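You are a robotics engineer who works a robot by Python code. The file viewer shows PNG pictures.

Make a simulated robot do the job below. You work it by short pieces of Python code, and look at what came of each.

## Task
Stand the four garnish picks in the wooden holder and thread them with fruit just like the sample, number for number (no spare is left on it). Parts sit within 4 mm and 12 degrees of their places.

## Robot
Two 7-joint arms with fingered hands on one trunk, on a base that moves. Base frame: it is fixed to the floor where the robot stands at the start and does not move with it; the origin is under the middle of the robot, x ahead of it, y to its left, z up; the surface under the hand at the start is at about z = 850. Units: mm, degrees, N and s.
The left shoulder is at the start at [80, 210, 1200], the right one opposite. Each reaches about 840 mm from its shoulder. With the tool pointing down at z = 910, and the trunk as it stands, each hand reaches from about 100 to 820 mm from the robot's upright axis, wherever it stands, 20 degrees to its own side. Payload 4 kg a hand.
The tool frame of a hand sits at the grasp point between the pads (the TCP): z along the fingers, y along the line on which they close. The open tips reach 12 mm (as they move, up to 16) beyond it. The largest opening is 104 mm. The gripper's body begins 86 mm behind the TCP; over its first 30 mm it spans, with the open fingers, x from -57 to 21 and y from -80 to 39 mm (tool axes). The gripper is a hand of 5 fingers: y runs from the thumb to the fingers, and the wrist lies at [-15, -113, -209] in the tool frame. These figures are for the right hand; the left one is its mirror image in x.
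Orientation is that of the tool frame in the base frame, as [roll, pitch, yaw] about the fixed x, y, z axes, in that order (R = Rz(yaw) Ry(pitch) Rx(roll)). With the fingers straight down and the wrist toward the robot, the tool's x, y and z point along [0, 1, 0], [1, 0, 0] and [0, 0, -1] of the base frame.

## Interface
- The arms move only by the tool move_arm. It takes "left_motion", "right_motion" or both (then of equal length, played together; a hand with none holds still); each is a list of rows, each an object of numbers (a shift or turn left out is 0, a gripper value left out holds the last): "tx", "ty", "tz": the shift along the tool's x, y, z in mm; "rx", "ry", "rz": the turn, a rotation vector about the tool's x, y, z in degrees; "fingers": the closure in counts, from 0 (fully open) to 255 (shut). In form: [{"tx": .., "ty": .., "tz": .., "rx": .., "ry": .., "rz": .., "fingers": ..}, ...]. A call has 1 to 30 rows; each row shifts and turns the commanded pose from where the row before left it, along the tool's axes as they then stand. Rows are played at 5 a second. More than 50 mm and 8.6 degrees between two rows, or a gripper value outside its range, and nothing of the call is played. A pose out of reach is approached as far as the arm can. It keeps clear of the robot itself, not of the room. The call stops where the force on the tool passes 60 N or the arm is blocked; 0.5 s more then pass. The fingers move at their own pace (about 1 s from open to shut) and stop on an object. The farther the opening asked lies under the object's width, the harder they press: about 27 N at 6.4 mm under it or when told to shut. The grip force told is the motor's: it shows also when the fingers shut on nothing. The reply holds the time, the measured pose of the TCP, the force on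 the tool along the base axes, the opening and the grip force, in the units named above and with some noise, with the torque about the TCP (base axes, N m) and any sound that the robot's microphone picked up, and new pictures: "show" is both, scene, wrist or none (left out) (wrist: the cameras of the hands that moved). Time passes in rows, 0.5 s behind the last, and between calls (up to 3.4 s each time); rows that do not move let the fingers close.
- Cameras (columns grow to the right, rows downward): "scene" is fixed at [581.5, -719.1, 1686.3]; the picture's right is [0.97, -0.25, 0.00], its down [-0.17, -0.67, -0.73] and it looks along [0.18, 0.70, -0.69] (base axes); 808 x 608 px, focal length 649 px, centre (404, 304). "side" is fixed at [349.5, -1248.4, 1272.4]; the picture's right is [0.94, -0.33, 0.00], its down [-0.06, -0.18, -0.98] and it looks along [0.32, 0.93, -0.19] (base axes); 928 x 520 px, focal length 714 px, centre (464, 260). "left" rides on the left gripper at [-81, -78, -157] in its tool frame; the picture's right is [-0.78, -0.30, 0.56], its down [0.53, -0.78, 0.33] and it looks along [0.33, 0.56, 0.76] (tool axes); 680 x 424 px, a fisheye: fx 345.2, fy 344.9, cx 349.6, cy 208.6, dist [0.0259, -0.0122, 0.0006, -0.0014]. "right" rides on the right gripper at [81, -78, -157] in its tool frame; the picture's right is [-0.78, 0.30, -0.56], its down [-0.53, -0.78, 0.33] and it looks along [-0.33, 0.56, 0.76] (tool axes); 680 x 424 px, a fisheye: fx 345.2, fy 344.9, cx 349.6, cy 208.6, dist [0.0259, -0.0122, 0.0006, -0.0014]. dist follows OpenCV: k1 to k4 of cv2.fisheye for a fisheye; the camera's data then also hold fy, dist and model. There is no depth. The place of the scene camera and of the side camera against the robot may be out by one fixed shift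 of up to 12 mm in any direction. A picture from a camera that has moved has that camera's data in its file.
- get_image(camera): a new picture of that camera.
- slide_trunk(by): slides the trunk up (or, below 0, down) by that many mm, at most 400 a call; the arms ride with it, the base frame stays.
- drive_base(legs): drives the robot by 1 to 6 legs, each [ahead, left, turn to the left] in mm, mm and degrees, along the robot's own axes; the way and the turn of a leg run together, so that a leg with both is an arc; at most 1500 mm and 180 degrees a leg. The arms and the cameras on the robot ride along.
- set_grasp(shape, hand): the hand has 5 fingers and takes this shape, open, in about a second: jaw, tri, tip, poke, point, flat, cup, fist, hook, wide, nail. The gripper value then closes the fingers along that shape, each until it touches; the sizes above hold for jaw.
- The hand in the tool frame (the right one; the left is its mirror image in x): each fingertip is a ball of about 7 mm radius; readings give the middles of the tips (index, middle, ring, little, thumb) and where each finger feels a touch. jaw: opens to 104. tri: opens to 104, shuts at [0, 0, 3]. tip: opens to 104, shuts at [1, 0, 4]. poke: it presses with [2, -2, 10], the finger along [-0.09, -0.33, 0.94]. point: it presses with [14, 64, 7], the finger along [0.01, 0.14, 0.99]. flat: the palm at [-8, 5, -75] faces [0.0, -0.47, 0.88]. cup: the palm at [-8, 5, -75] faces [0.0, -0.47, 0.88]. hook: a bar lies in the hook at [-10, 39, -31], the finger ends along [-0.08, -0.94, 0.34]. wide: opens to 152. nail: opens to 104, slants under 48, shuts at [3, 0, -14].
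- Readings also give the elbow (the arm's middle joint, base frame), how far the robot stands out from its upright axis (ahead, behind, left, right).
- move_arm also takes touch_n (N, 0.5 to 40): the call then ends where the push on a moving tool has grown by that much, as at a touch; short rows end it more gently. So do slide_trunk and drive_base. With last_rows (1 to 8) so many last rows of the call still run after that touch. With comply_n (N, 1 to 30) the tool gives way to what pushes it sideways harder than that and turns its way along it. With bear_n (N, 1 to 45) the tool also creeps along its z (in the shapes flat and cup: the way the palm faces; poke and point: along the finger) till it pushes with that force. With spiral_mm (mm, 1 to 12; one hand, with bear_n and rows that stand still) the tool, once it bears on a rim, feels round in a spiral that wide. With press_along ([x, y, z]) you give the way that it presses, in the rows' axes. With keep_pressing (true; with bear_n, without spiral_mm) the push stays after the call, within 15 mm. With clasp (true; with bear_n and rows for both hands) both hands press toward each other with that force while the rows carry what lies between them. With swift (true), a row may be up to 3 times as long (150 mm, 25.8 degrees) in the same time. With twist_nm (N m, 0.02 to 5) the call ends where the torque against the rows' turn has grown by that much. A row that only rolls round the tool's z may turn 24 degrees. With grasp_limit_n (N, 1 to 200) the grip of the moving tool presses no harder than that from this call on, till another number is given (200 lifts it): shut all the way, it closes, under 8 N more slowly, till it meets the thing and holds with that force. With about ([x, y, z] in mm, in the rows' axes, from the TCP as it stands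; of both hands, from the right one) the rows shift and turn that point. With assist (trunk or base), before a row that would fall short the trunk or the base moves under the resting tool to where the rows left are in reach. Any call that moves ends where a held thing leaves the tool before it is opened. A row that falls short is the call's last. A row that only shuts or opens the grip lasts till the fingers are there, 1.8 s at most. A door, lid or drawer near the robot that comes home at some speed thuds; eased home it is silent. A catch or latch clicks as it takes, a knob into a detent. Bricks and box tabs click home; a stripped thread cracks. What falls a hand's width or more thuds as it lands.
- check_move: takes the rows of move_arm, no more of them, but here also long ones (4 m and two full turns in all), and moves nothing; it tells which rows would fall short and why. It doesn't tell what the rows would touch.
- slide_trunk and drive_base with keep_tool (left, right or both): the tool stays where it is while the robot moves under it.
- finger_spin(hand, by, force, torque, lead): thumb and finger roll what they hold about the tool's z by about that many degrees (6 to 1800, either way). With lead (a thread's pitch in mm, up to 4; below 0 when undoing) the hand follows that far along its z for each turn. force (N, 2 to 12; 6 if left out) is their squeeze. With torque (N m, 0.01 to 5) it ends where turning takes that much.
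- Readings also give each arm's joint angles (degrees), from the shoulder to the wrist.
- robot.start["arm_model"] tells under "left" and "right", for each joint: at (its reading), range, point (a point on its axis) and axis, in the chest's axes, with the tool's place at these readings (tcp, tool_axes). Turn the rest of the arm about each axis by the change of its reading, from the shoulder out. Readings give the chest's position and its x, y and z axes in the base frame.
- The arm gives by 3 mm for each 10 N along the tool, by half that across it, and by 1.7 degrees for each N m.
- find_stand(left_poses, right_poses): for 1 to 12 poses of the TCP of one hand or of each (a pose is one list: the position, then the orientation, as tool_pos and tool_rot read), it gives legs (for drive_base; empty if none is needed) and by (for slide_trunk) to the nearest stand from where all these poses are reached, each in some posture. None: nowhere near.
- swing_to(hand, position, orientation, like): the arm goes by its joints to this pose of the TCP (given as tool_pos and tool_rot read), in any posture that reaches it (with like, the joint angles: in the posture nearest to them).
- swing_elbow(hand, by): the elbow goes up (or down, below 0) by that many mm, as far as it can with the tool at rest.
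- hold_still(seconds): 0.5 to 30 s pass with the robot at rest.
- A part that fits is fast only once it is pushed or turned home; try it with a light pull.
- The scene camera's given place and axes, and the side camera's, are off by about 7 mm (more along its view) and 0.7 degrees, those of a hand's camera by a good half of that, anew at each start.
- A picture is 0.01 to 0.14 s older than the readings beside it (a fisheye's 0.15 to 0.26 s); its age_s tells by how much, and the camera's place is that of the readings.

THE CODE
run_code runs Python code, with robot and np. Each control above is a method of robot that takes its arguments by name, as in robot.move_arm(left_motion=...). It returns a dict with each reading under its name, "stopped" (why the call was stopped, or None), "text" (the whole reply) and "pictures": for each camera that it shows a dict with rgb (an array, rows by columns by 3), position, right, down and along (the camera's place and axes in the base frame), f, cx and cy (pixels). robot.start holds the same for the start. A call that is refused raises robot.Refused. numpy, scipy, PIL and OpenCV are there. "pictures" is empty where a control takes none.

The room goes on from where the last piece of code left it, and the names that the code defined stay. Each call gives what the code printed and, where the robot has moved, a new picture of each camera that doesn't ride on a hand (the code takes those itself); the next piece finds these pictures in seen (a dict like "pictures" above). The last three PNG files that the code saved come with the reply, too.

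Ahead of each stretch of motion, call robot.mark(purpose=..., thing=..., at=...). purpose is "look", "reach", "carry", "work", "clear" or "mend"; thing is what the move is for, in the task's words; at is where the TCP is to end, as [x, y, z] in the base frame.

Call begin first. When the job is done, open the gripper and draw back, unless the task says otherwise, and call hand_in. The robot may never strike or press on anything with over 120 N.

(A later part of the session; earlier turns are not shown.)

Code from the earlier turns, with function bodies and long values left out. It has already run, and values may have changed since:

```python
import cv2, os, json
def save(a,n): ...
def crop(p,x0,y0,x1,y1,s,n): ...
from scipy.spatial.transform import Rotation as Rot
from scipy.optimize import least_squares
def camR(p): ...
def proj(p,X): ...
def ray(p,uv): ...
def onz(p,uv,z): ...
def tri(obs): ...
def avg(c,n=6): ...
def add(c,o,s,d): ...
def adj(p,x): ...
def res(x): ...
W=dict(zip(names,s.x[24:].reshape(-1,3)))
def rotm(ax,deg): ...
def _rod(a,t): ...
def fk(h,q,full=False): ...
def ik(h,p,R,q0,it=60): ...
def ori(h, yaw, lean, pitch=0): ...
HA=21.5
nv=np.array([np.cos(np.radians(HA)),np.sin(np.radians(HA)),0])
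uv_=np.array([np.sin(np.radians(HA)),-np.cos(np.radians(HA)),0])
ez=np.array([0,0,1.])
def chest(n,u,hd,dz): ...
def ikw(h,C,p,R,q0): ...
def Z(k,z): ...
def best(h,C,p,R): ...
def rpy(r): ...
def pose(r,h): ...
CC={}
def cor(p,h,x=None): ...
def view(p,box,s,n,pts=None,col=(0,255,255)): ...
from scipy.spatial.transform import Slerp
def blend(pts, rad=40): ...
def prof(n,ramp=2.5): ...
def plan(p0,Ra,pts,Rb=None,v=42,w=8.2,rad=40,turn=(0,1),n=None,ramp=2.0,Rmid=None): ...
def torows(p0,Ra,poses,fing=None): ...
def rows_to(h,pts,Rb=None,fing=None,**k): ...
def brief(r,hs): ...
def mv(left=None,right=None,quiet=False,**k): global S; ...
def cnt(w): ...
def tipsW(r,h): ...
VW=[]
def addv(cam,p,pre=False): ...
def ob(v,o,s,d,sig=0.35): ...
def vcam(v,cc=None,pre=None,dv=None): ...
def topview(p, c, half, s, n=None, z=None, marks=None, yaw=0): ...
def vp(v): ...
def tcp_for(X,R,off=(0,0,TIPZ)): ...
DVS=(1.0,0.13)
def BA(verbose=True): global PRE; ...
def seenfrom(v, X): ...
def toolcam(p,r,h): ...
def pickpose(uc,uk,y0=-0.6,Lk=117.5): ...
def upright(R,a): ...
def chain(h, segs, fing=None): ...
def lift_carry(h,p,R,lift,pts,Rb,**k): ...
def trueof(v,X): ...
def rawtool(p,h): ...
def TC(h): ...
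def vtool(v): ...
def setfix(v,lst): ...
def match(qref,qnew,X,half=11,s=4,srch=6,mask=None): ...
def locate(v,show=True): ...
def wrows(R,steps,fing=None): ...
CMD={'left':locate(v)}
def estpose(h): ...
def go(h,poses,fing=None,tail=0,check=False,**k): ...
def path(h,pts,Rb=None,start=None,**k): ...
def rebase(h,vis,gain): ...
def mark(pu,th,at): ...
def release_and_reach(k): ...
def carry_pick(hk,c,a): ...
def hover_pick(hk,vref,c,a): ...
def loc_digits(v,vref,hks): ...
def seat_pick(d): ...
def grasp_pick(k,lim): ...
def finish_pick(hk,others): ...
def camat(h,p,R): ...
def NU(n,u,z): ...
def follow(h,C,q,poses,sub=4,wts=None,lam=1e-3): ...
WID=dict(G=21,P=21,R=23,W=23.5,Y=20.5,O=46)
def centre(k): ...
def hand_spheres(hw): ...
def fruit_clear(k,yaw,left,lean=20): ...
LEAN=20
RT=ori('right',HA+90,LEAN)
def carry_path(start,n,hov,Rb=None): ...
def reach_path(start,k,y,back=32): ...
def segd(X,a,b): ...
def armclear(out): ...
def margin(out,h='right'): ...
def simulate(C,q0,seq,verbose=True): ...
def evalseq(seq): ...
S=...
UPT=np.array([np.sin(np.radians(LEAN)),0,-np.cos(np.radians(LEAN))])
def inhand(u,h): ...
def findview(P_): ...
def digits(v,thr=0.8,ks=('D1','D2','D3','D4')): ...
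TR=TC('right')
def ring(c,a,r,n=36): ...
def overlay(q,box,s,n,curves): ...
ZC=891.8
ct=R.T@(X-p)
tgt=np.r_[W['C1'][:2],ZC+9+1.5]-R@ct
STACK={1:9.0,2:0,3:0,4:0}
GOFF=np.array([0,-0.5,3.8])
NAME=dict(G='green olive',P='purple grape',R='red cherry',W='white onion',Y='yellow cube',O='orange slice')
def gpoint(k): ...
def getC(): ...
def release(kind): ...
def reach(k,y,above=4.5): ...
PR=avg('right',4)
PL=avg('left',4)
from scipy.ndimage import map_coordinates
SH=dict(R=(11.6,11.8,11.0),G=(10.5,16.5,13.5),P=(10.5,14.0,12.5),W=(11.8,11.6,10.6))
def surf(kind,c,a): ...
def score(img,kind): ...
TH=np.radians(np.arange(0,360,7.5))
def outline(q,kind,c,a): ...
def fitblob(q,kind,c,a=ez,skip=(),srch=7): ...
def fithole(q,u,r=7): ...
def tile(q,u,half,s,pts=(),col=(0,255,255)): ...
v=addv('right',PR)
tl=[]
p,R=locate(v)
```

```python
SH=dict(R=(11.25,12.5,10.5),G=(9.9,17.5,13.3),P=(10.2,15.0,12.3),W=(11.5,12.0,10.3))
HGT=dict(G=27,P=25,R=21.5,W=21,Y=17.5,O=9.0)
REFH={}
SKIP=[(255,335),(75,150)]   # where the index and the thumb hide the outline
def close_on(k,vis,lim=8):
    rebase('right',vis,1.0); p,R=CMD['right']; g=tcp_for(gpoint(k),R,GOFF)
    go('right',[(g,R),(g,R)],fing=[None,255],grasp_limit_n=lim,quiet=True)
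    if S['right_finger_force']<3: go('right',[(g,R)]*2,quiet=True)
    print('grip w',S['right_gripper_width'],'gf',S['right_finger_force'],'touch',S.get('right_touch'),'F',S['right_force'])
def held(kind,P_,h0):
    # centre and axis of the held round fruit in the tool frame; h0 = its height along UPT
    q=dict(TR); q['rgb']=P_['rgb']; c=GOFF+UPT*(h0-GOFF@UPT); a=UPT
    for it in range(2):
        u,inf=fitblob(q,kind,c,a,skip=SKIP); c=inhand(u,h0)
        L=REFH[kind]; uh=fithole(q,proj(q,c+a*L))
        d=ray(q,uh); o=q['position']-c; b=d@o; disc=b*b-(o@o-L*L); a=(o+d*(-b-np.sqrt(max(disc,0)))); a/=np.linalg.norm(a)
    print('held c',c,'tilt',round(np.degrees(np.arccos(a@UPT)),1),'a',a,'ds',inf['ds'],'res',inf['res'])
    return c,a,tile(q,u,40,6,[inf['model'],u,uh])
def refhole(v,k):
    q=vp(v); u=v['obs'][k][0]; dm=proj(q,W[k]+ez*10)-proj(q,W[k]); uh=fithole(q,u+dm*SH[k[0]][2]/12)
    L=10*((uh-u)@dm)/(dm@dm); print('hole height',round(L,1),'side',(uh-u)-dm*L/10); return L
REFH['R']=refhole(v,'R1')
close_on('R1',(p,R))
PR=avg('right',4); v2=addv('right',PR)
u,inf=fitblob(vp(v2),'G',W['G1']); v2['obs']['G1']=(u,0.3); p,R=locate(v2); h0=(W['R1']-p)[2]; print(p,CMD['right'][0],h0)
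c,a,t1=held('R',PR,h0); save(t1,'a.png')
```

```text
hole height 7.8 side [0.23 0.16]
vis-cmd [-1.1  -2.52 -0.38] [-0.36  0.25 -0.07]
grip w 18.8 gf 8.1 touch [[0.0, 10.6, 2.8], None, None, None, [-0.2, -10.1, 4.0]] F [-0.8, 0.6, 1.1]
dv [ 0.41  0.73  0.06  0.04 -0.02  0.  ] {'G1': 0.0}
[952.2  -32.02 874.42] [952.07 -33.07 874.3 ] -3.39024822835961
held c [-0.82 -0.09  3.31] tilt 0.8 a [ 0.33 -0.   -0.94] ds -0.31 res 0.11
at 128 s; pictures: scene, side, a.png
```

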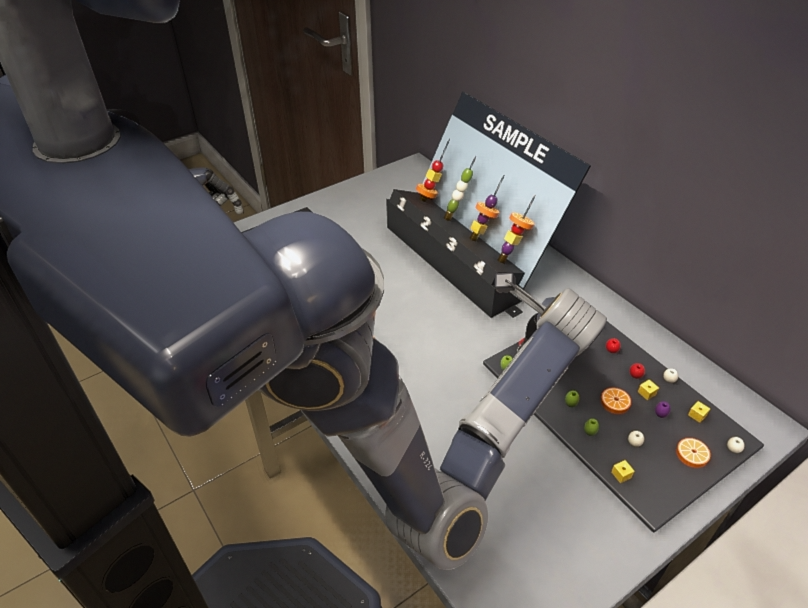

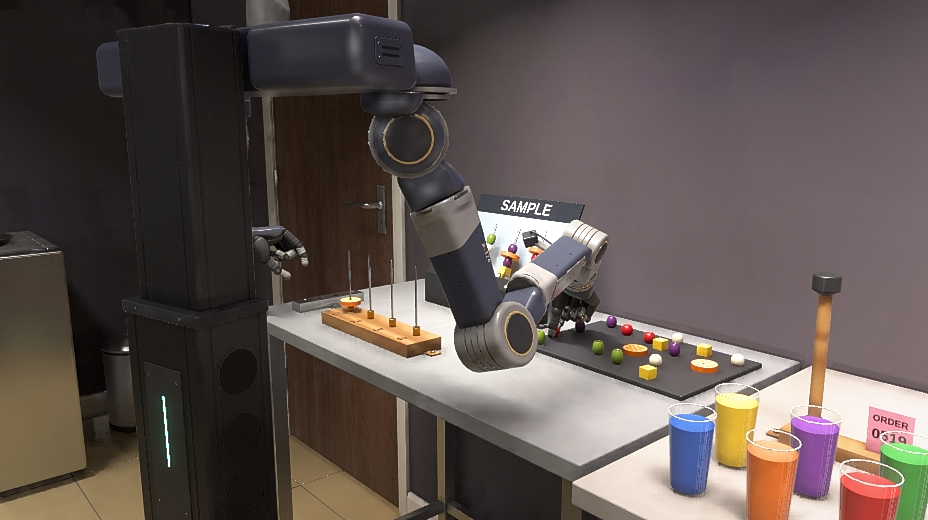

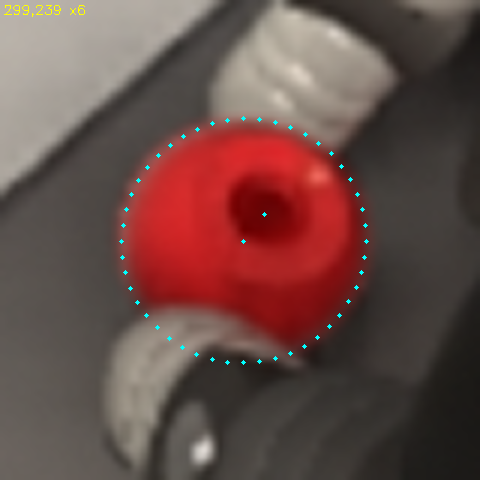

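```python
def carry(kind,n,c,a,Rb=None):
    p,R=CMD['right']; Rb=RT if Rb is None else Rb; K=W['K%d'%n]
    end=K+ez*7-Rb@(c-a*HGT[kind]/2)
    ps=[(p+ez*z,R) for z in (3,12)]
    ps+=plan(ps[-1][0],R,[p+ez*65,end+nv*55+uv_*45+ez*14,end],Rb,rad=60,turn=(0.05,0.88),ramp=3,v=45)
    o=follow('right',getC(),S['right_joint angles'],ps+[(end-ez*(125-STACK[n]),Rb)],sub=2); print('rows',len(ps),'arm clear',round(armclear(o)),'margin',round(margin(o)))
    assert armclear(o)>70 and margin(o)>2
    mark('carry',NAME[kind],end-ez*(K[2]+7-ZC-STACK[n]-1.5))
    go('right',ps,tail=1,check=True,quiet=True)
    print('at',S['right_tool_pos'],'w',S['right_gripper_width'],'gf',S['right_finger_force'],'q',S['right_joint angles'])
def joint(vr,vl,ur,ul,c0,sl=0.5):
    def f(x):
        r=[]
        for v,d,u,sg in ((vr,x[:6],ur,0.3),(vl,x[6:12],ul,sl)):
            q=vcam(v,dv=d); ks=[k for k in v['obs'] if k in W]
            r+=list(((np.atleast_2d(proj(q,np.array([W[k] for k in ks])))-np.array([v['obs'][k][0] for k in ks]))/0.35).ravel())
            r+=list(d[:3]/DVS[0])+list(d[3:]/DVS[1])
            if u is not None: r+=list((proj(q,x[12:])-u)/sg)
        vr['dv']=x[:6]; p,R=vtool(vr); r.append(((R.T@(x[12:]-p))-c0)@UPT/1.0)
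        return np.array(r)
    vr['dv']=np.zeros(6); p,R=vtool(vr)
    s=least_squares(f,np.r_[np.zeros(12),p+R@c0],loss='soft_l1',f_scale=2); vr['dv']=s.x[:6]; vl['dv']=s.x[6:12]
    print('joint max res',abs(s.fun).max().round(1),'dvR',vr['dv'][:3])
    return s.x[12:]
def newviews():
    vr=addv('right',avg('right',4)); vl=addv('left',avg('left',4)); VW.pop();VW.pop()
    print(digits(vr,0.75),digits(vl,0.7)); locate(vr,False); locate(vl,False); return vr,vl
def look_round(kind,n,h0):
    vr,vl=newviews(); K=W['K%d'%n]
    c,a,t1=held(kind,{'rgb':vr['img']},h0); p,R=vtool(vr)
    ql=vp(vl); ul,inf=fitblob(ql,kind,p+R@c,R@a,skip=LSKIP[n],srch=4)
    X=joint(vr,vl,proj(TR,c),ul,c); p,R=vtool(vr); c=R.T@(X-p)
    bot=X-R@a*HGT[kind]/2; print('bottom-tip',bot-K,'c',c,'left ds/res',inf['ds'],inf['res'])
    ql=vp(vl); t2=tile(ql,proj(ql,K+ez*12),40,6,[inf['model'],ul,proj(ql,K),proj(ql,K-ez*20)])
    qr=vp(vr); others=[proj(qr,W[k]) for k in ['K1','K2','K3','K4','C1','C2','C3','C4'] if k[1]!=str(n)]
    t3=tile(qr,(290,330),80,3,others+[proj(qr,K)])
    save(np.hstack([t1,t2,t3]),'a.png')
    return (p,R),c,a
LSKIP={n:[(150,235),(300,20)] for n in range(1,5)}
carry('R',1,c,a)
vis,c,a=look_round('R',1,h0)
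```

```text
rows 17 arm clear 95 margin 33
at [601.2, 237.5, 1029.1] w 17.8 gf 8.7 q [-12.6, 63.0, -50.6, 67.4, 71.4, -76.5, -4.2]
{'D1': 0.9, 'D2': 0.97} {'D1': 0.95, 'D2': 0.9, 'D3': 0.8, 'D4': 0.73}
held c [-0.72  0.32  3.34] tilt 2.3 a [ 0.31 -0.02 -0.95] ds -0.67 res 0.13
joint max res 0.7 dvR [-0.48 -0.03 -0.24]
bottom-tip [-2.03  2.19  6.4 ] c [-0.76  0.35  3.43] left ds/res -0.76 0.28
at 132 s; pictures: scene, side, a.png
```

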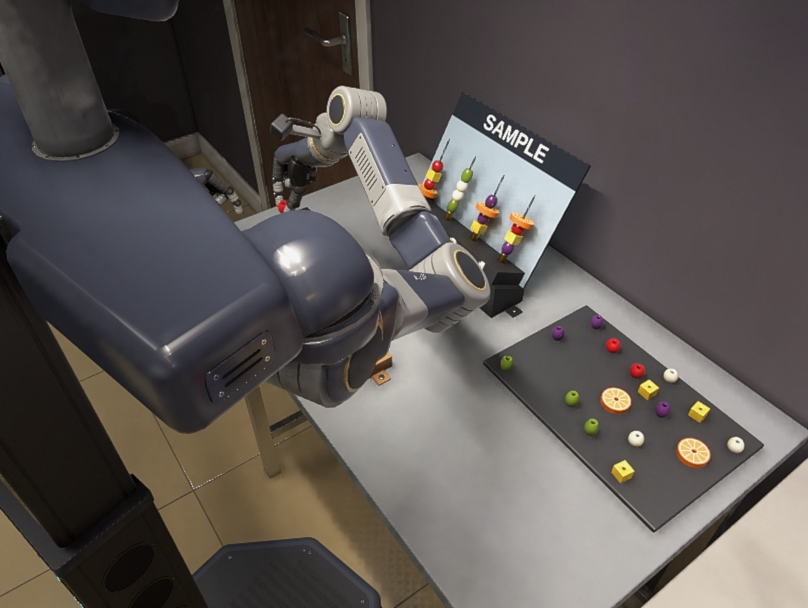

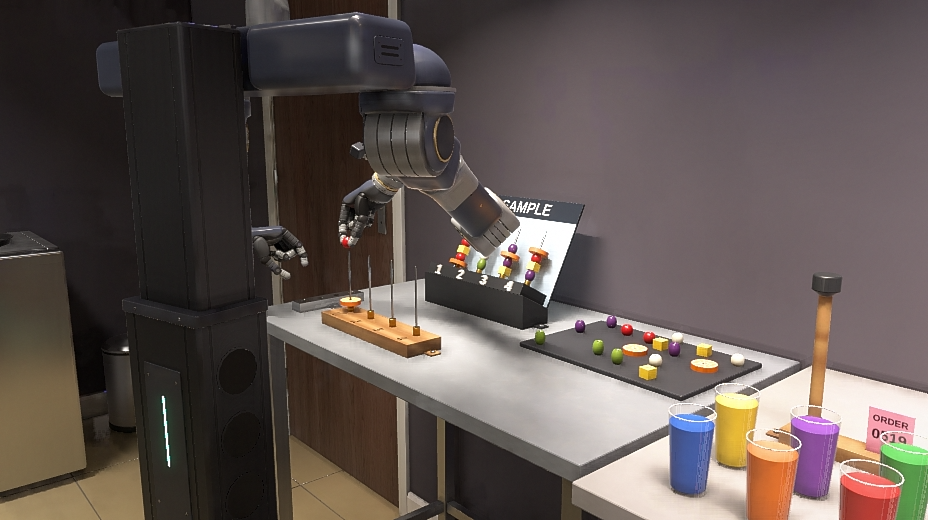

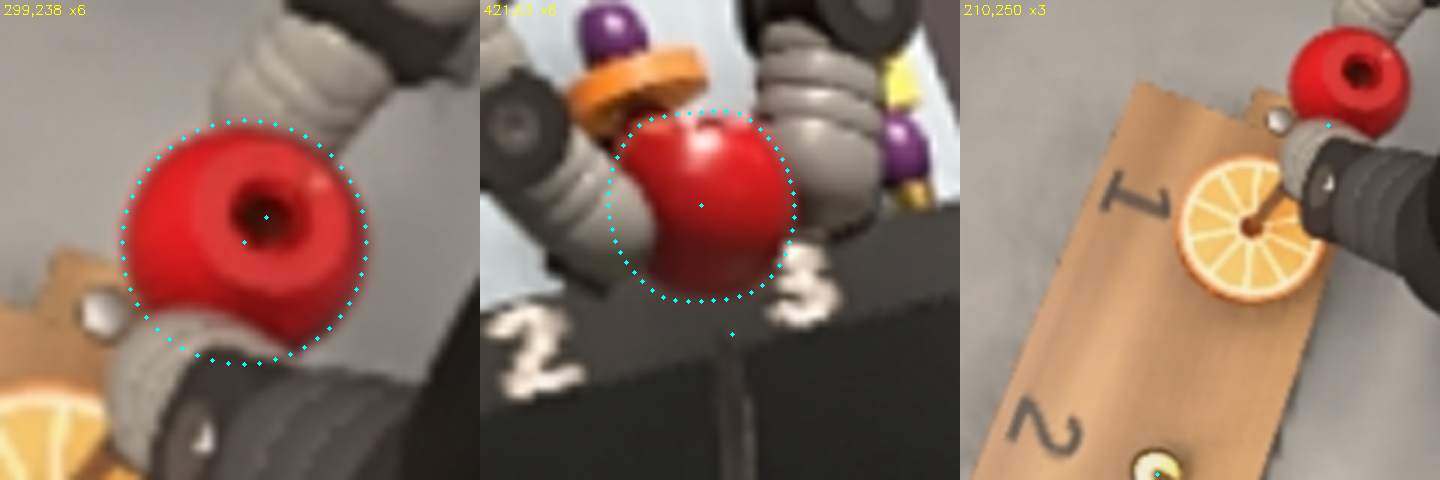

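```python
def enter(kind,n,vis,c,a):
    rebase('right',vis,1.0); p,R=CMD['right']; K=W['K%d'%n]; h=HGT[kind]
    tilt=np.degrees(np.arccos((R@a)[2])); Ru=R
    if tilt>3.5: Ru=Slerp([0,1],Rot.from_matrix([R,upright(R,a)]))(min(1-2/tilt,8/tilt)).as_matrix()
    b=c-a*h/2; gap=(p+R@b-K)[2]
    ps=[(K+ez*max(gap-1.5,3.5)-Ru@b,Ru),(K+ez*1.5-Ru@b,Ru),(K-ez*2.5-Ru@b,Ru)]
    D=h+5; m=int(np.ceil((D-2.5)/5))
    for i in range(1,m+1):
        f=i/m; d=2.5+(D-2.5)*f; off=(1-f)*b+f*c; ps.append((K-ez*d-Ru@off+ez*(Ru@(off-b))[2],Ru))
    go('right',ps,touch_n=2,quiet=True)
    print('entered: F',S['right_force'],'w',S['right_gripper_width'],'gf',S['right_finger_force'])
def check_entry(kind,n,c):
    qr=dict(TR); qr['rgb']=avg('right',3)['rgb']; ql=cor(avg('left',3),'left'); K=W['K%d'%n]
    t1=tile(qr,proj(qr,c),40,6,[proj(qr,c)]); t2=tile(ql,proj(ql,K-ez*15),40,6)
    save(np.hstack([t1,t2]),'b.png')
    if kind in SH:
        u,inf=fitblob(qr,kind,c,UPT,skip=SKIP); d=np.linalg.norm(u-proj(qr,c)); print('moved in hand px',round(d,1),inf['res']); return d
enter('R',1,vis,c,a)
d=check_entry('R',1,c)
```

```text
vis-cmd [-1.48  1.81 -0.51] [-0.19  0.07 -0.14]
entered: F [-0.2, 0.3, 0.5] w 19.4 gf 7.7
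moved in hand px 0.8 0.21
at 134 s; pictures: scene, side, b.png
```

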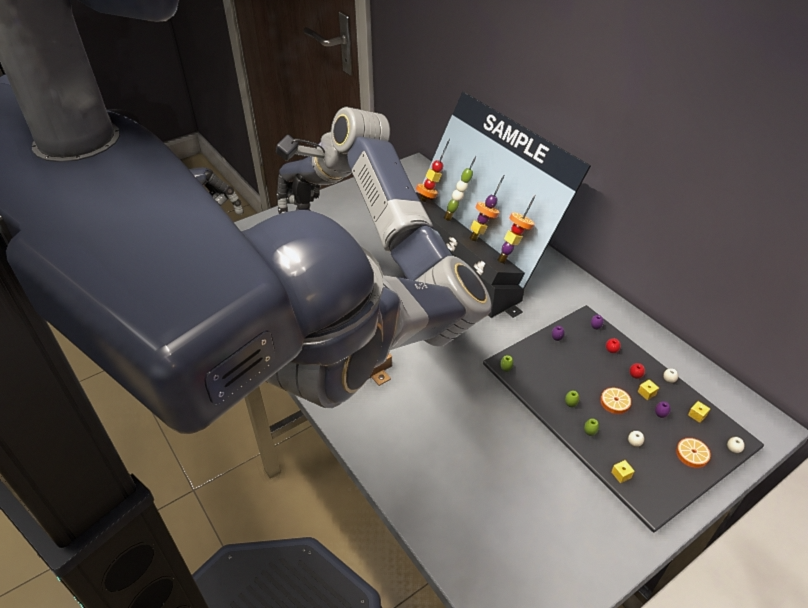

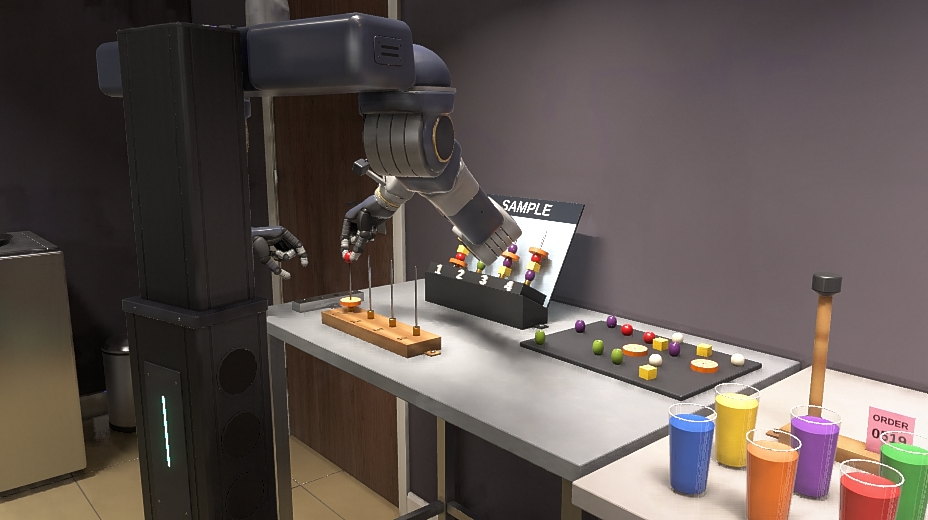

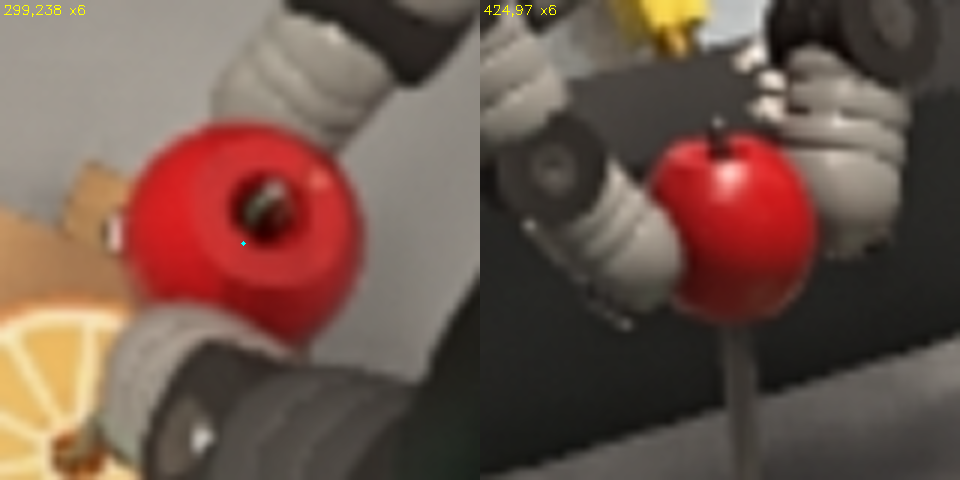

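```python
def lower(kind,n,c,gap=2.0):
    p,R=CMD['right']; Cn=W['C%d'%n]; K=W['K%d'%n]
    z=ZC+STACK[n]+HGT[kind]/2+gap; f=(z-ZC)/(K[2]-ZC); tgt=np.r_[Cn[:2]*(1-f)+K[:2]*f,z]-R@c
    if p[2]-tgt[2]>1:
        ps=path('right',[tgt],v=16,ramp=3); go('right',ps,quiet=True)
    STACK[n]+=HGT[kind]
    print('lowered: F',S['right_force'],'gf',S['right_finger_force'],S['right_tool_pos'])
    return avg('left',2)
def stackview(n,before=None,name='c.png'):
    ql=cor(avg('left',3),'left'); X=Z('H%d'%n,935); u=proj(ql,X)
    t=[tile(ql,u,80,4,[proj(ql,Z('H%d'%n,ZC+STACK[n])),proj(ql,W['K%d'%n])])]
    if before is not None: t=[tile(before,u,80,4)]+t
    save(np.hstack(t),name)
b4=lower('R',1,c,2.5)
release('R')
g,Rg=reach('Y3',10)
stackview(1,b4)
PR=avg('right',4)
view(cor(PR,'right'),(150,60,470,424),3,'a.png',W);
```

```text
lowered: F [-0.3, -0.4, -0.8] gf 7.6 [603.6, 235.2, 917.7]
released: w 36.5 gf 0.1
rows 22 arm clear 101 margin 21 elbow z 952
at [998.7, -289.8, 877.3] q [83.5, 14.0, -34.7, 97.1, 37.0, -77.9, -11.9] F [-0.6, -0.2, -1.8] w 34.9
a.png origin (150, 60) scale 3
at 143 s; pictures: scene, side, c.png, a.png
```

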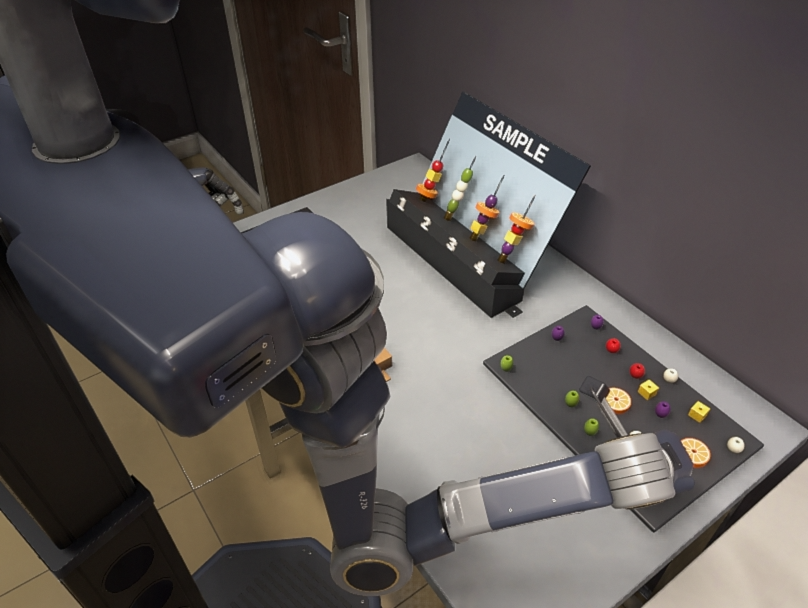

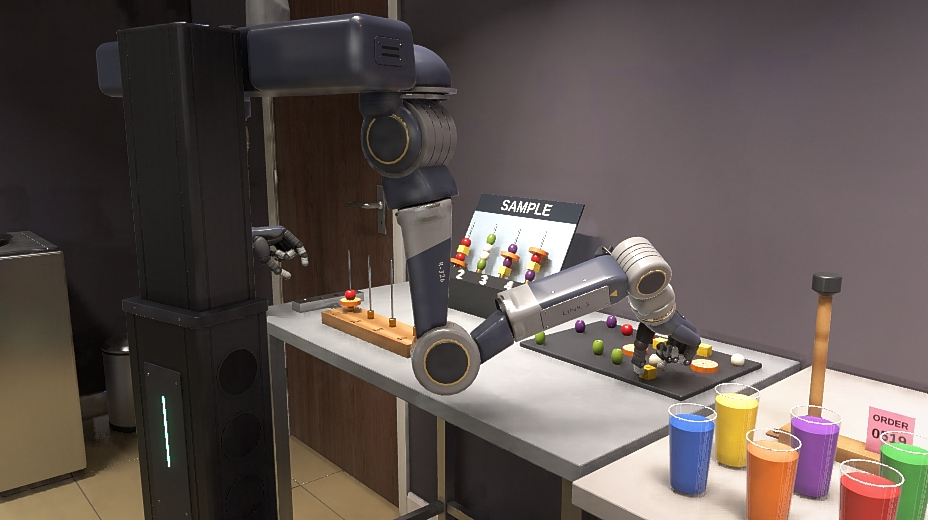

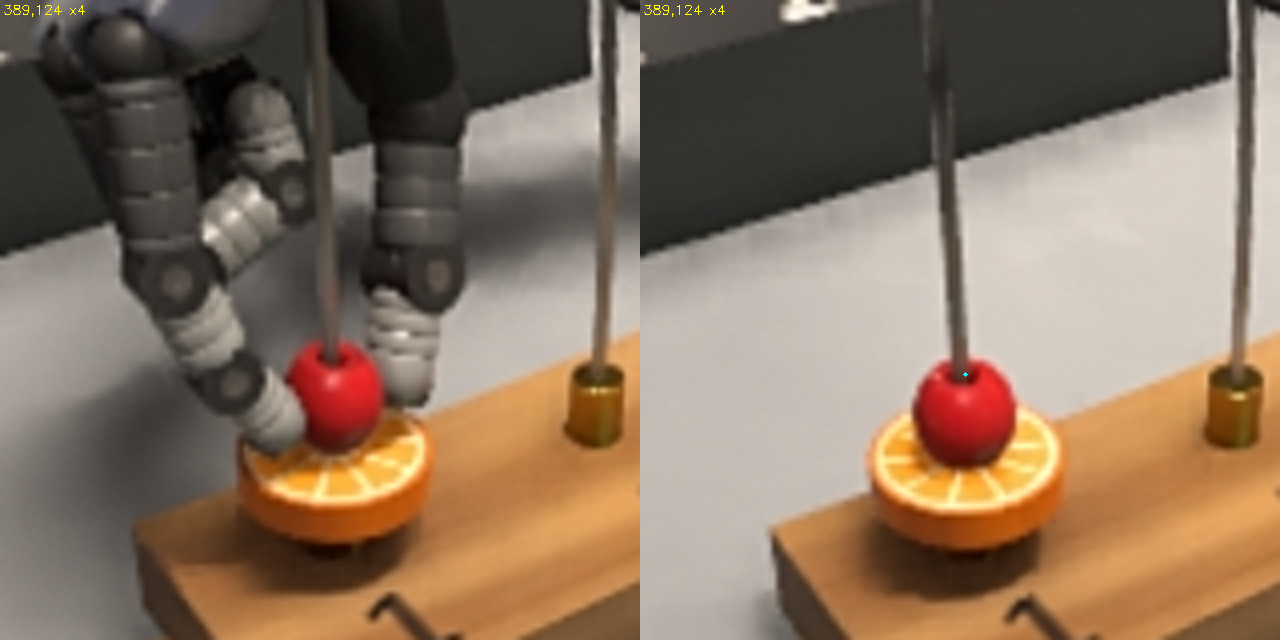

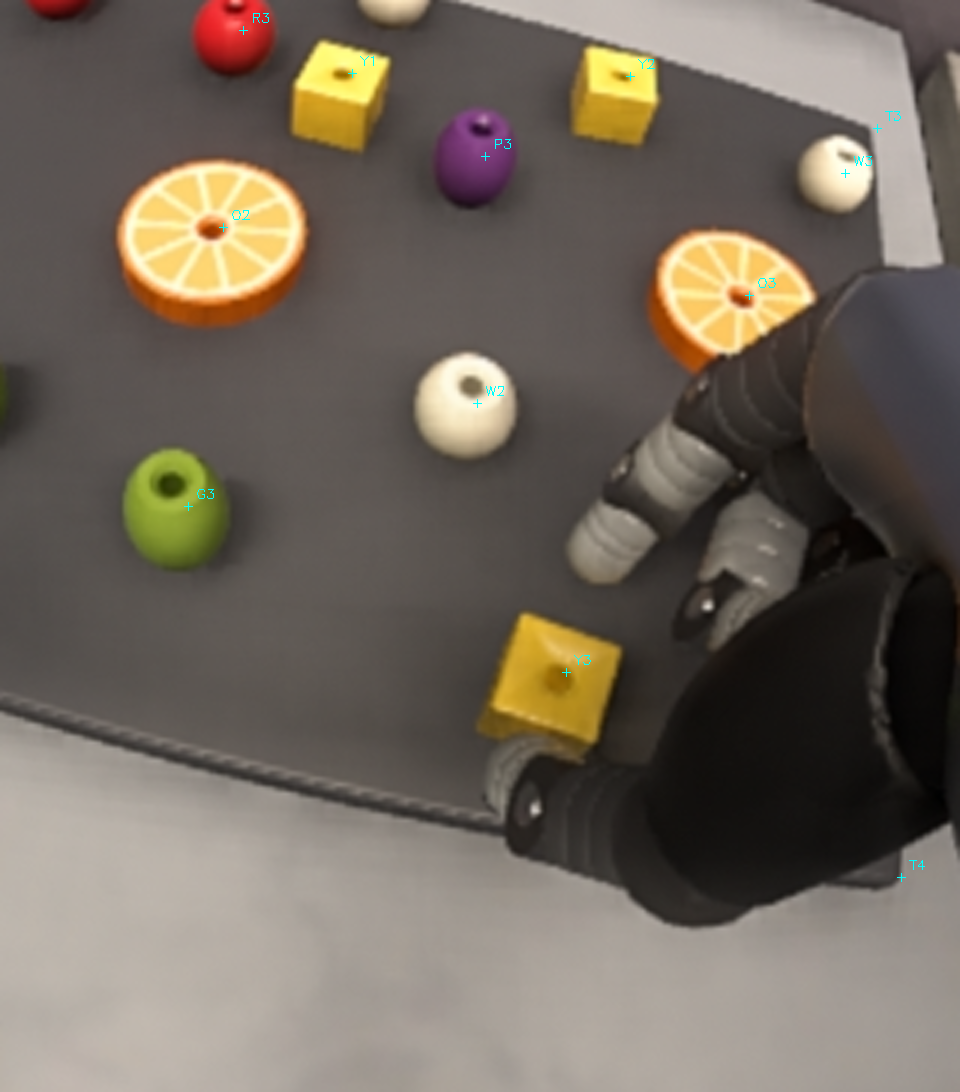

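```python
v=addv('right',PR)
ob(v,(150,60),3,dict(O2=(211,228),O3=(741,296),Y1=(343,74),Y2=(622,75)),0.4)
for k in ['G3','W2','P3','W3']:
    u,inf=fitblob(vp(v),k[0],W[k]); v['obs'][k]=(u,0.3); print(k,(u-[150,60])*3,inf['ds'],inf['res'])
view(PR,(300,250,370,320),14,'a.png');
```

```text
G3 [176.4 512.8] -0.41 0.24
W2 [466.1  405.86] -1.49 0.15
P3 [474.99 157.95] -0.51 0.16
W3 [836.34 173.6 ] -1.11 0.2
a.png origin (300, 250) scale 14
at 143 s; pictures: a.png
```

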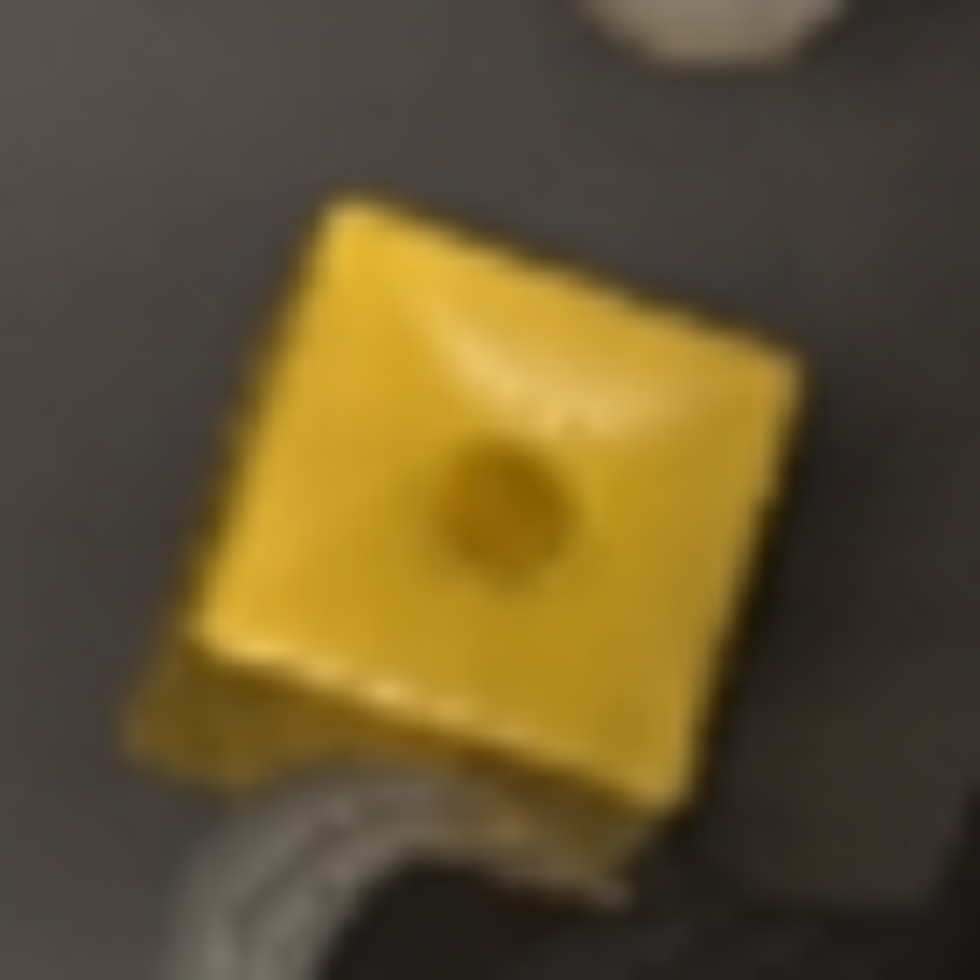

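```python
crn=np.array([300,250])+np.array([(335,192),(808,355),(682,818),(185,640)])/14
v['obs']['Y3']=(crn.mean(0),0.3)
BA(False); TR=TC('right'); print(CC['right'],v['dv'],W['Y3'],W['K1'],W['C1'])
def cubeyaw(q,crn,z):
    X=np.array([onz(q,u,z) for u in crn]); e=np.roll(X,-1,0)-X
    an=np.arctan2(e[:,1],e[:,0]); print('sides',np.linalg.norm(e,axis=1)); return np.degrees(np.angle(np.exp(4j*an).sum())/4),X.mean(0)
yw,Xc=cubeyaw(vcam(v),crn,W['Y3'][2]); print(yw,Xc)
def close_on(k,vis,lim=8,Rg=None):
    rebase('right',vis,1.0); p,R=CMD['right']; R=R if Rg is None else Rg; g=tcp_for(gpoint(k),R,GOFF)
    go('right',[(g,R),(g,R)],fing=[None,255],grasp_limit_n=lim,quiet=True)
    if S['right_finger_force']<3: go('right',[(g,R)]*2,quiet=True)
    print('grip w',S['right_gripper_width'],'gf',S['right_finger_force'],'touch',S.get('right_touch'),'F',S['right_force'])
close_on('Y3',vtool(v),8,ori('right',yw,LEAN))
PR=avg('right',4); v2=addv('right',PR); VW.pop()
for k in ['G3','W2','P3','W3']:
    u,inf=fitblob(vp(v2),k[0],W[k]); v2['obs'][k]=(u,0.3)
p,R=locate(v2); h0=(W['Y3']-p)[2]; print(p,CMD['right'][0],h0)
view(PR,(305,240,375,310),12,'a.png');
```

```text
[ 2.06 -2.47  3.03  0.07  0.36  0.31] [ 1.3  -0.78 -0.06 -0.08 -0.04 -0.15] [ 994.43 -289.12  877.15] [ 601.2   234.42 1007.5 ] [600.97 234.54 892.12]
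sides [20.08 20.24 20.22 19.74]
12.075448865256902 [ 994.61 -289.18  877.15]
vis-cmd [4.3  0.58 0.07] [ 0.04 -0.17 -0.14]
grip w 18.0 gf 8.4 touch [[0.7, 9.2, 4.7], None, None, None, [0.6, -10.3, 3.2]] F [0.2, 1.1, 1.0]
dv [ 0.87  0.6   0.28  0.01 -0.05 -0.05] {'G3': 0.2, 'W2': 0.1, 'P3': 0.2, 'W3': 0.2}
[ 994.48 -290.    874.45] [ 995.19 -290.28  873.87] 2.6922997178760397
a.png origin (305, 240) scale 12
at 145 s; pictures: scene, side, a.png
```

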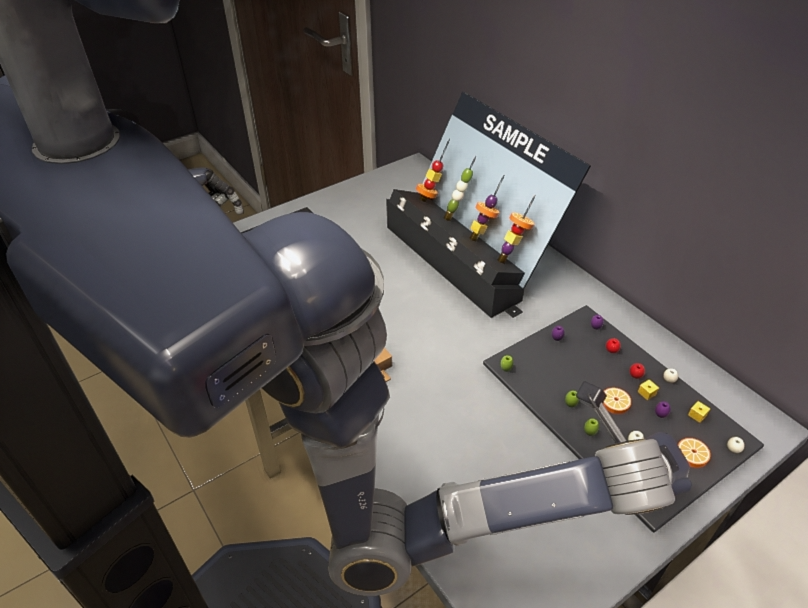

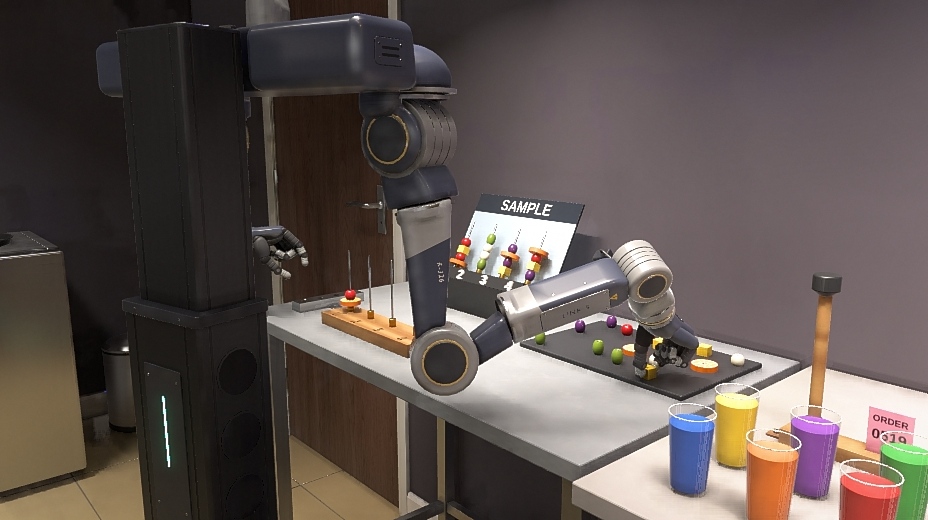

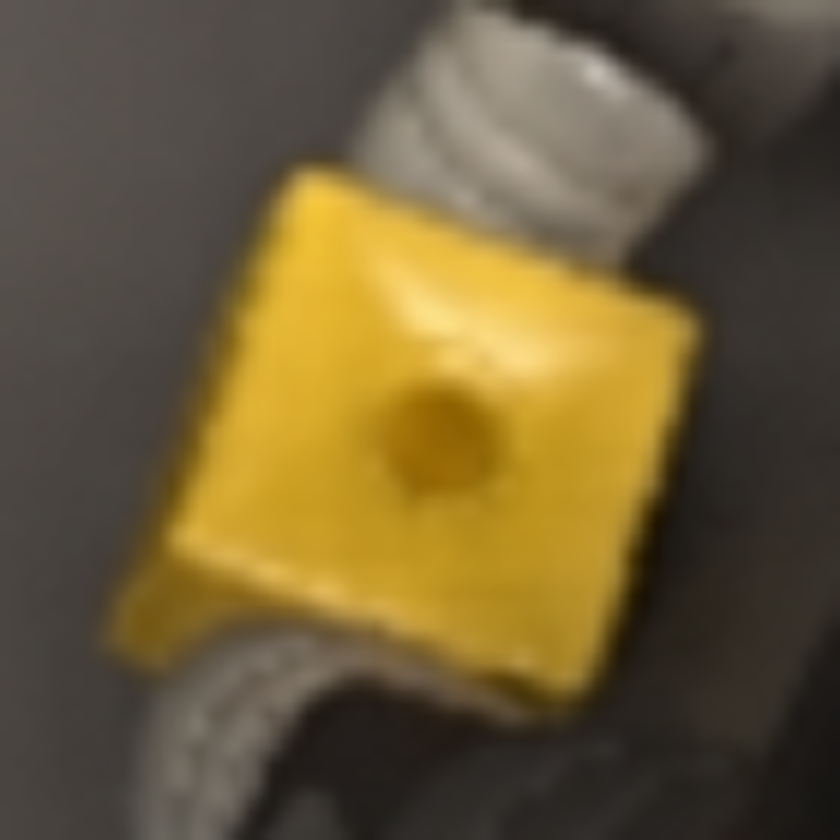

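```python
WID['Y']=20; HGT['Y']=17.5
top=inhand(np.array([305,240])+np.array([438,432])/12,h0); c=top-UPT*HGT['Y']/2; a=UPT.copy(); print(top,c)
carry('Y',1,c,a)
vr,vl=newviews(); p,R=vtool(vr)
def cube_pts(c,Rc,n=6):
    # Rc: columns = side, side, up
    s=10;h=HGT['Y']/2; P_=[]
    for t in np.linspace(-1,1,n):
        for i in(-1,1):
            for j in(-1,1): P_+=[(t*s,i*s,j*h),(i*s,t*s,j*h),(i*s,j*s,t*h)]
    return c+np.array(P_)@Rc.T
RC0=np.array([np.cross([0,1,0],UPT),[0,1,0],UPT]).T
def cube_tiles(vr,vl,c,Rc,n):
    p,R=vtool(vr); qr=vp(vr); ql=vp(vl); K=W['K%d'%n]; X=p+R@c; E=cube_pts(X,R@Rc)
    t=[tile(qr,proj(qr,X),30,10),tile(ql,proj(ql,X-ez*4),30,10,[proj(ql,K)])]
    t2=[tile(qr,proj(qr,X),30,10,[proj(qr,E)]),tile(ql,proj(ql,X-ez*4),30,10,[proj(ql,E),proj(ql,K)])]
    save(np.vstack([np.hstack(t),np.hstack(t2)]),'a.png'); print('bottom-tip',X-R@Rc[:,2]*HGT['Y']/2-K)
cube_tiles(vr,vl,c,RC0,1)
```

```text
[ 1.57 -0.45 -2.29] [-1.43 -0.45  5.93]
rows 21 arm clear 109 margin 19
at [599.2, 233.0, 1030.7] w 18.0 gf 8.1 q [-12.0, 62.9, -51.0, 69.0, 71.5, -76.8, -3.6]
{'D1': 0.9, 'D2': 0.97} {'D1': 0.95, 'D2': 0.9, 'D3': 0.81, 'D4': 0.74}
bottom-tip [-4.61 -2.79  8.55]
at 150 s; pictures: scene, side, a.png
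```

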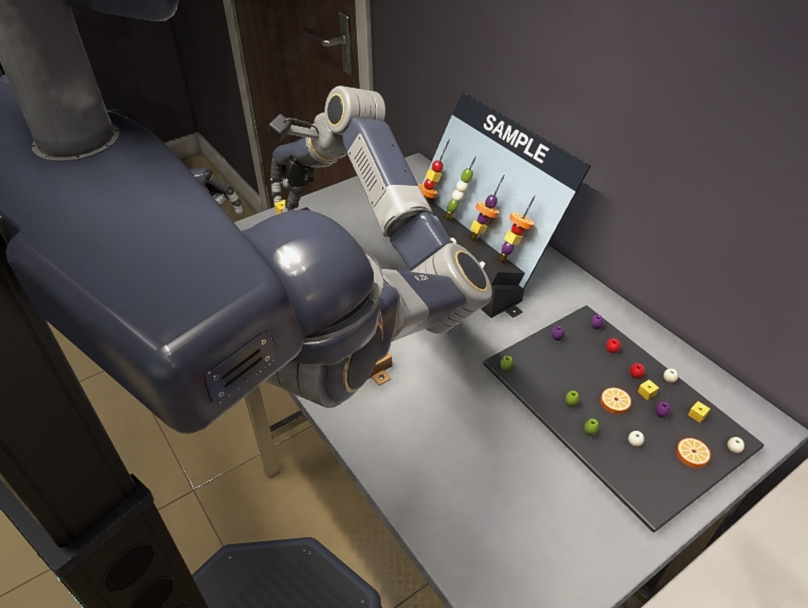

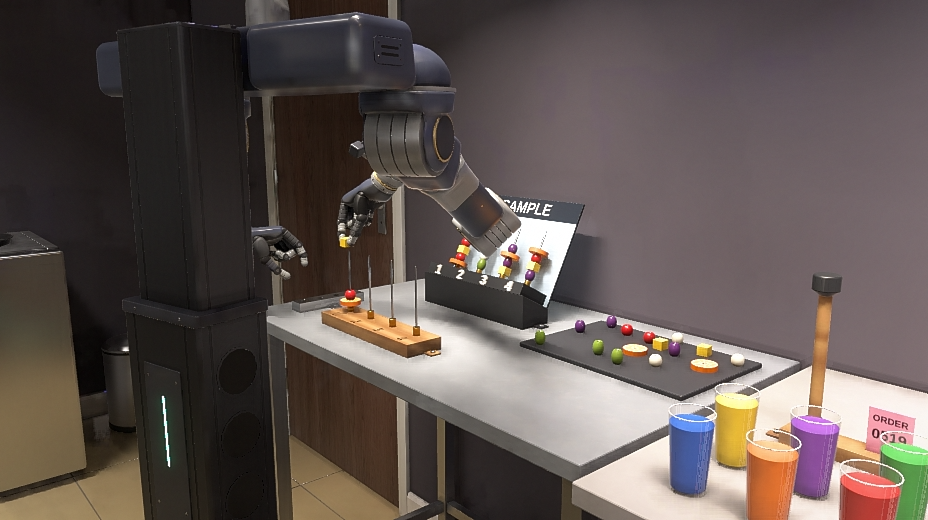

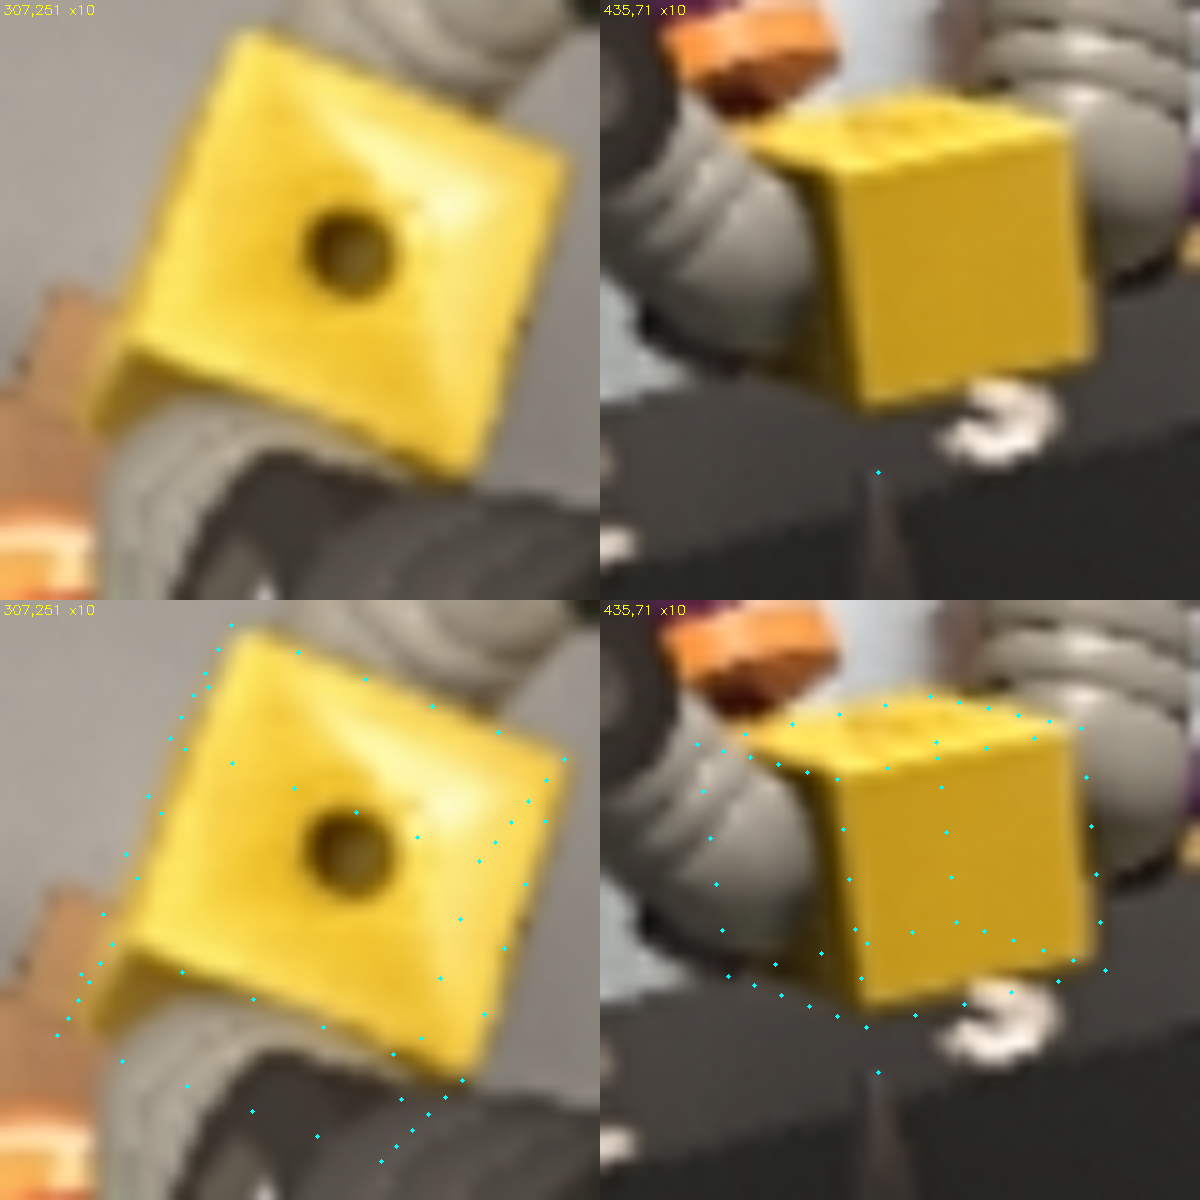

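```python
CS=dict(A=(1,1,1),B=(-1,1,1),C=(-1,-1,1),D=(1,-1,1),a=(1,1,-1),d=(1,-1,-1),b=(-1,1,-1),c=(-1,-1,-1),H=(0,0,0.9))
def fit_cube(vr,vl,orR,obR,orL,obL,c0,n,tipL=None):
    K=W['K%d'%n]
    def f(x):
        r=[]; Rw=Rot.from_rotvec(np.radians(x[15:18])).as_matrix()@Rw0; sz=np.array([x[18],x[18],x[19]])/2
        for v,d,o,obs,dx in ((vr,x[:6],orR,obR,0),(vl,x[6:12],orL,obL,600)):
            q=vcam(v,dv=d); ks=[k for k in v['obs'] if k in W]
            r+=list(((np.atleast_2d(proj(q,np.array([W[k] for k in ks])))-np.array([v['obs'][k][0] for k in ks]))/0.35).ravel())
            r+=list(d[:3]/DVS[0])+list(d[3:]/DVS[1])
            for k,u in obs.items(): r+=list((proj(q,x[12:15]+Rw@(np.array(CS[k])*sz))-(np.array(o)+(np.array(u)-[dx,0])/10))/0.45)
        r+=[(x[18]-19.8)/0.5,(x[19]-16.8)/0.7]
        return np.array(r)
    vr['dv']=np.zeros(6); p,R=vtool(vr); Rw0=R@RC0
    s=least_squares(f,np.r_[np.zeros(12),p+R@c0,0,0,0,19.8,17]); x=s.x; vr['dv']=x[:6]; vl['dv']=x[6:12]
    Rw=Rot.from_rotvec(np.radians(x[15:18])).as_matrix()@Rw0; p,R=vtool(vr)
    print('res',abs(s.fun).max().round(1),'size',x[18:],'rot',x[15:18],'yaw vs holder',np.degrees(np.arctan2(Rw[1,1],Rw[0,1]))-HA-90,'bottom-tip',x[12:15]-Rw[:,2]*x[19]/2-K)
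    return (p,R),R.T@(x[12:15]-p),R.T@Rw[:,2],R.T@Rw
vis,c,a,Rc=fit_cube(vr,vl,(307,251),dict(A=(238,27),B=(572,157),C=(473,489),D=(128,343),d=(83,422),H=(350,254)),(435,71),dict(A=(835,175),D=(1070,133),a=(864,413),d=(1095,355),C=(930,90)),c,1)
print(c,a,(proj(vcam(vl),W['K1'])-[435,71])*10+[600,0])
```

```text
res 40.5 size [ 20.15 -11.52] rot [-65.9  164.93  -1.22] yaw vs holder 0.26619121119173883 bottom-tip [-4.18 -2.26 12.78]
[-1.42 -0.12  3.68] [-0.38 -0.01  0.92] [879.67 470.67]
at 150 s; pictures: none, as the robot has not moved
```

```python
CS={k:(-x,y,z) for k,(x,y,z) in CS.items()}
c=top-UPT*HGT['Y']/2
vis,c,a,Rc=fit_cube(vr,vl,(307,251),dict(A=(238,27),B=(572,157),C=(473,489),D=(128,343),d=(83,422),H=(350,254)),(435,71),dict(A=(835,175),D=(1070,133),a=(864,413),d=(1095,355),C=(930,90)),c,1)
print(c,a,(proj(vcam(vl),W['K1'])-[435,71])*10+[600,0])
```

```text
res 2.5 size [19.71 16.48] rot [ 1.09 -0.37 -0.01] yaw vs holder 0.26967834885202535 bottom-tip [-4.1  -2.33  9.84]
[-1.63 -0.32  4.78] [ 0.35 -0.01 -0.93] [879.92 474.17]
at 150 s; pictures: none, as the robot has not moved
```

```python
HGT['Y']=16.6
enter('Y',1,vis,c,a)
check_entry('Y',1,c)
```

```text
vis-cmd [-4.68 -2.83  1.33] [ 0.08 -0.12  0.27]
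entered: F [0.1, 0.4, -0.4] w 16.2 gf 7.4
at 152 s; pictures: scene, side, b.png
```

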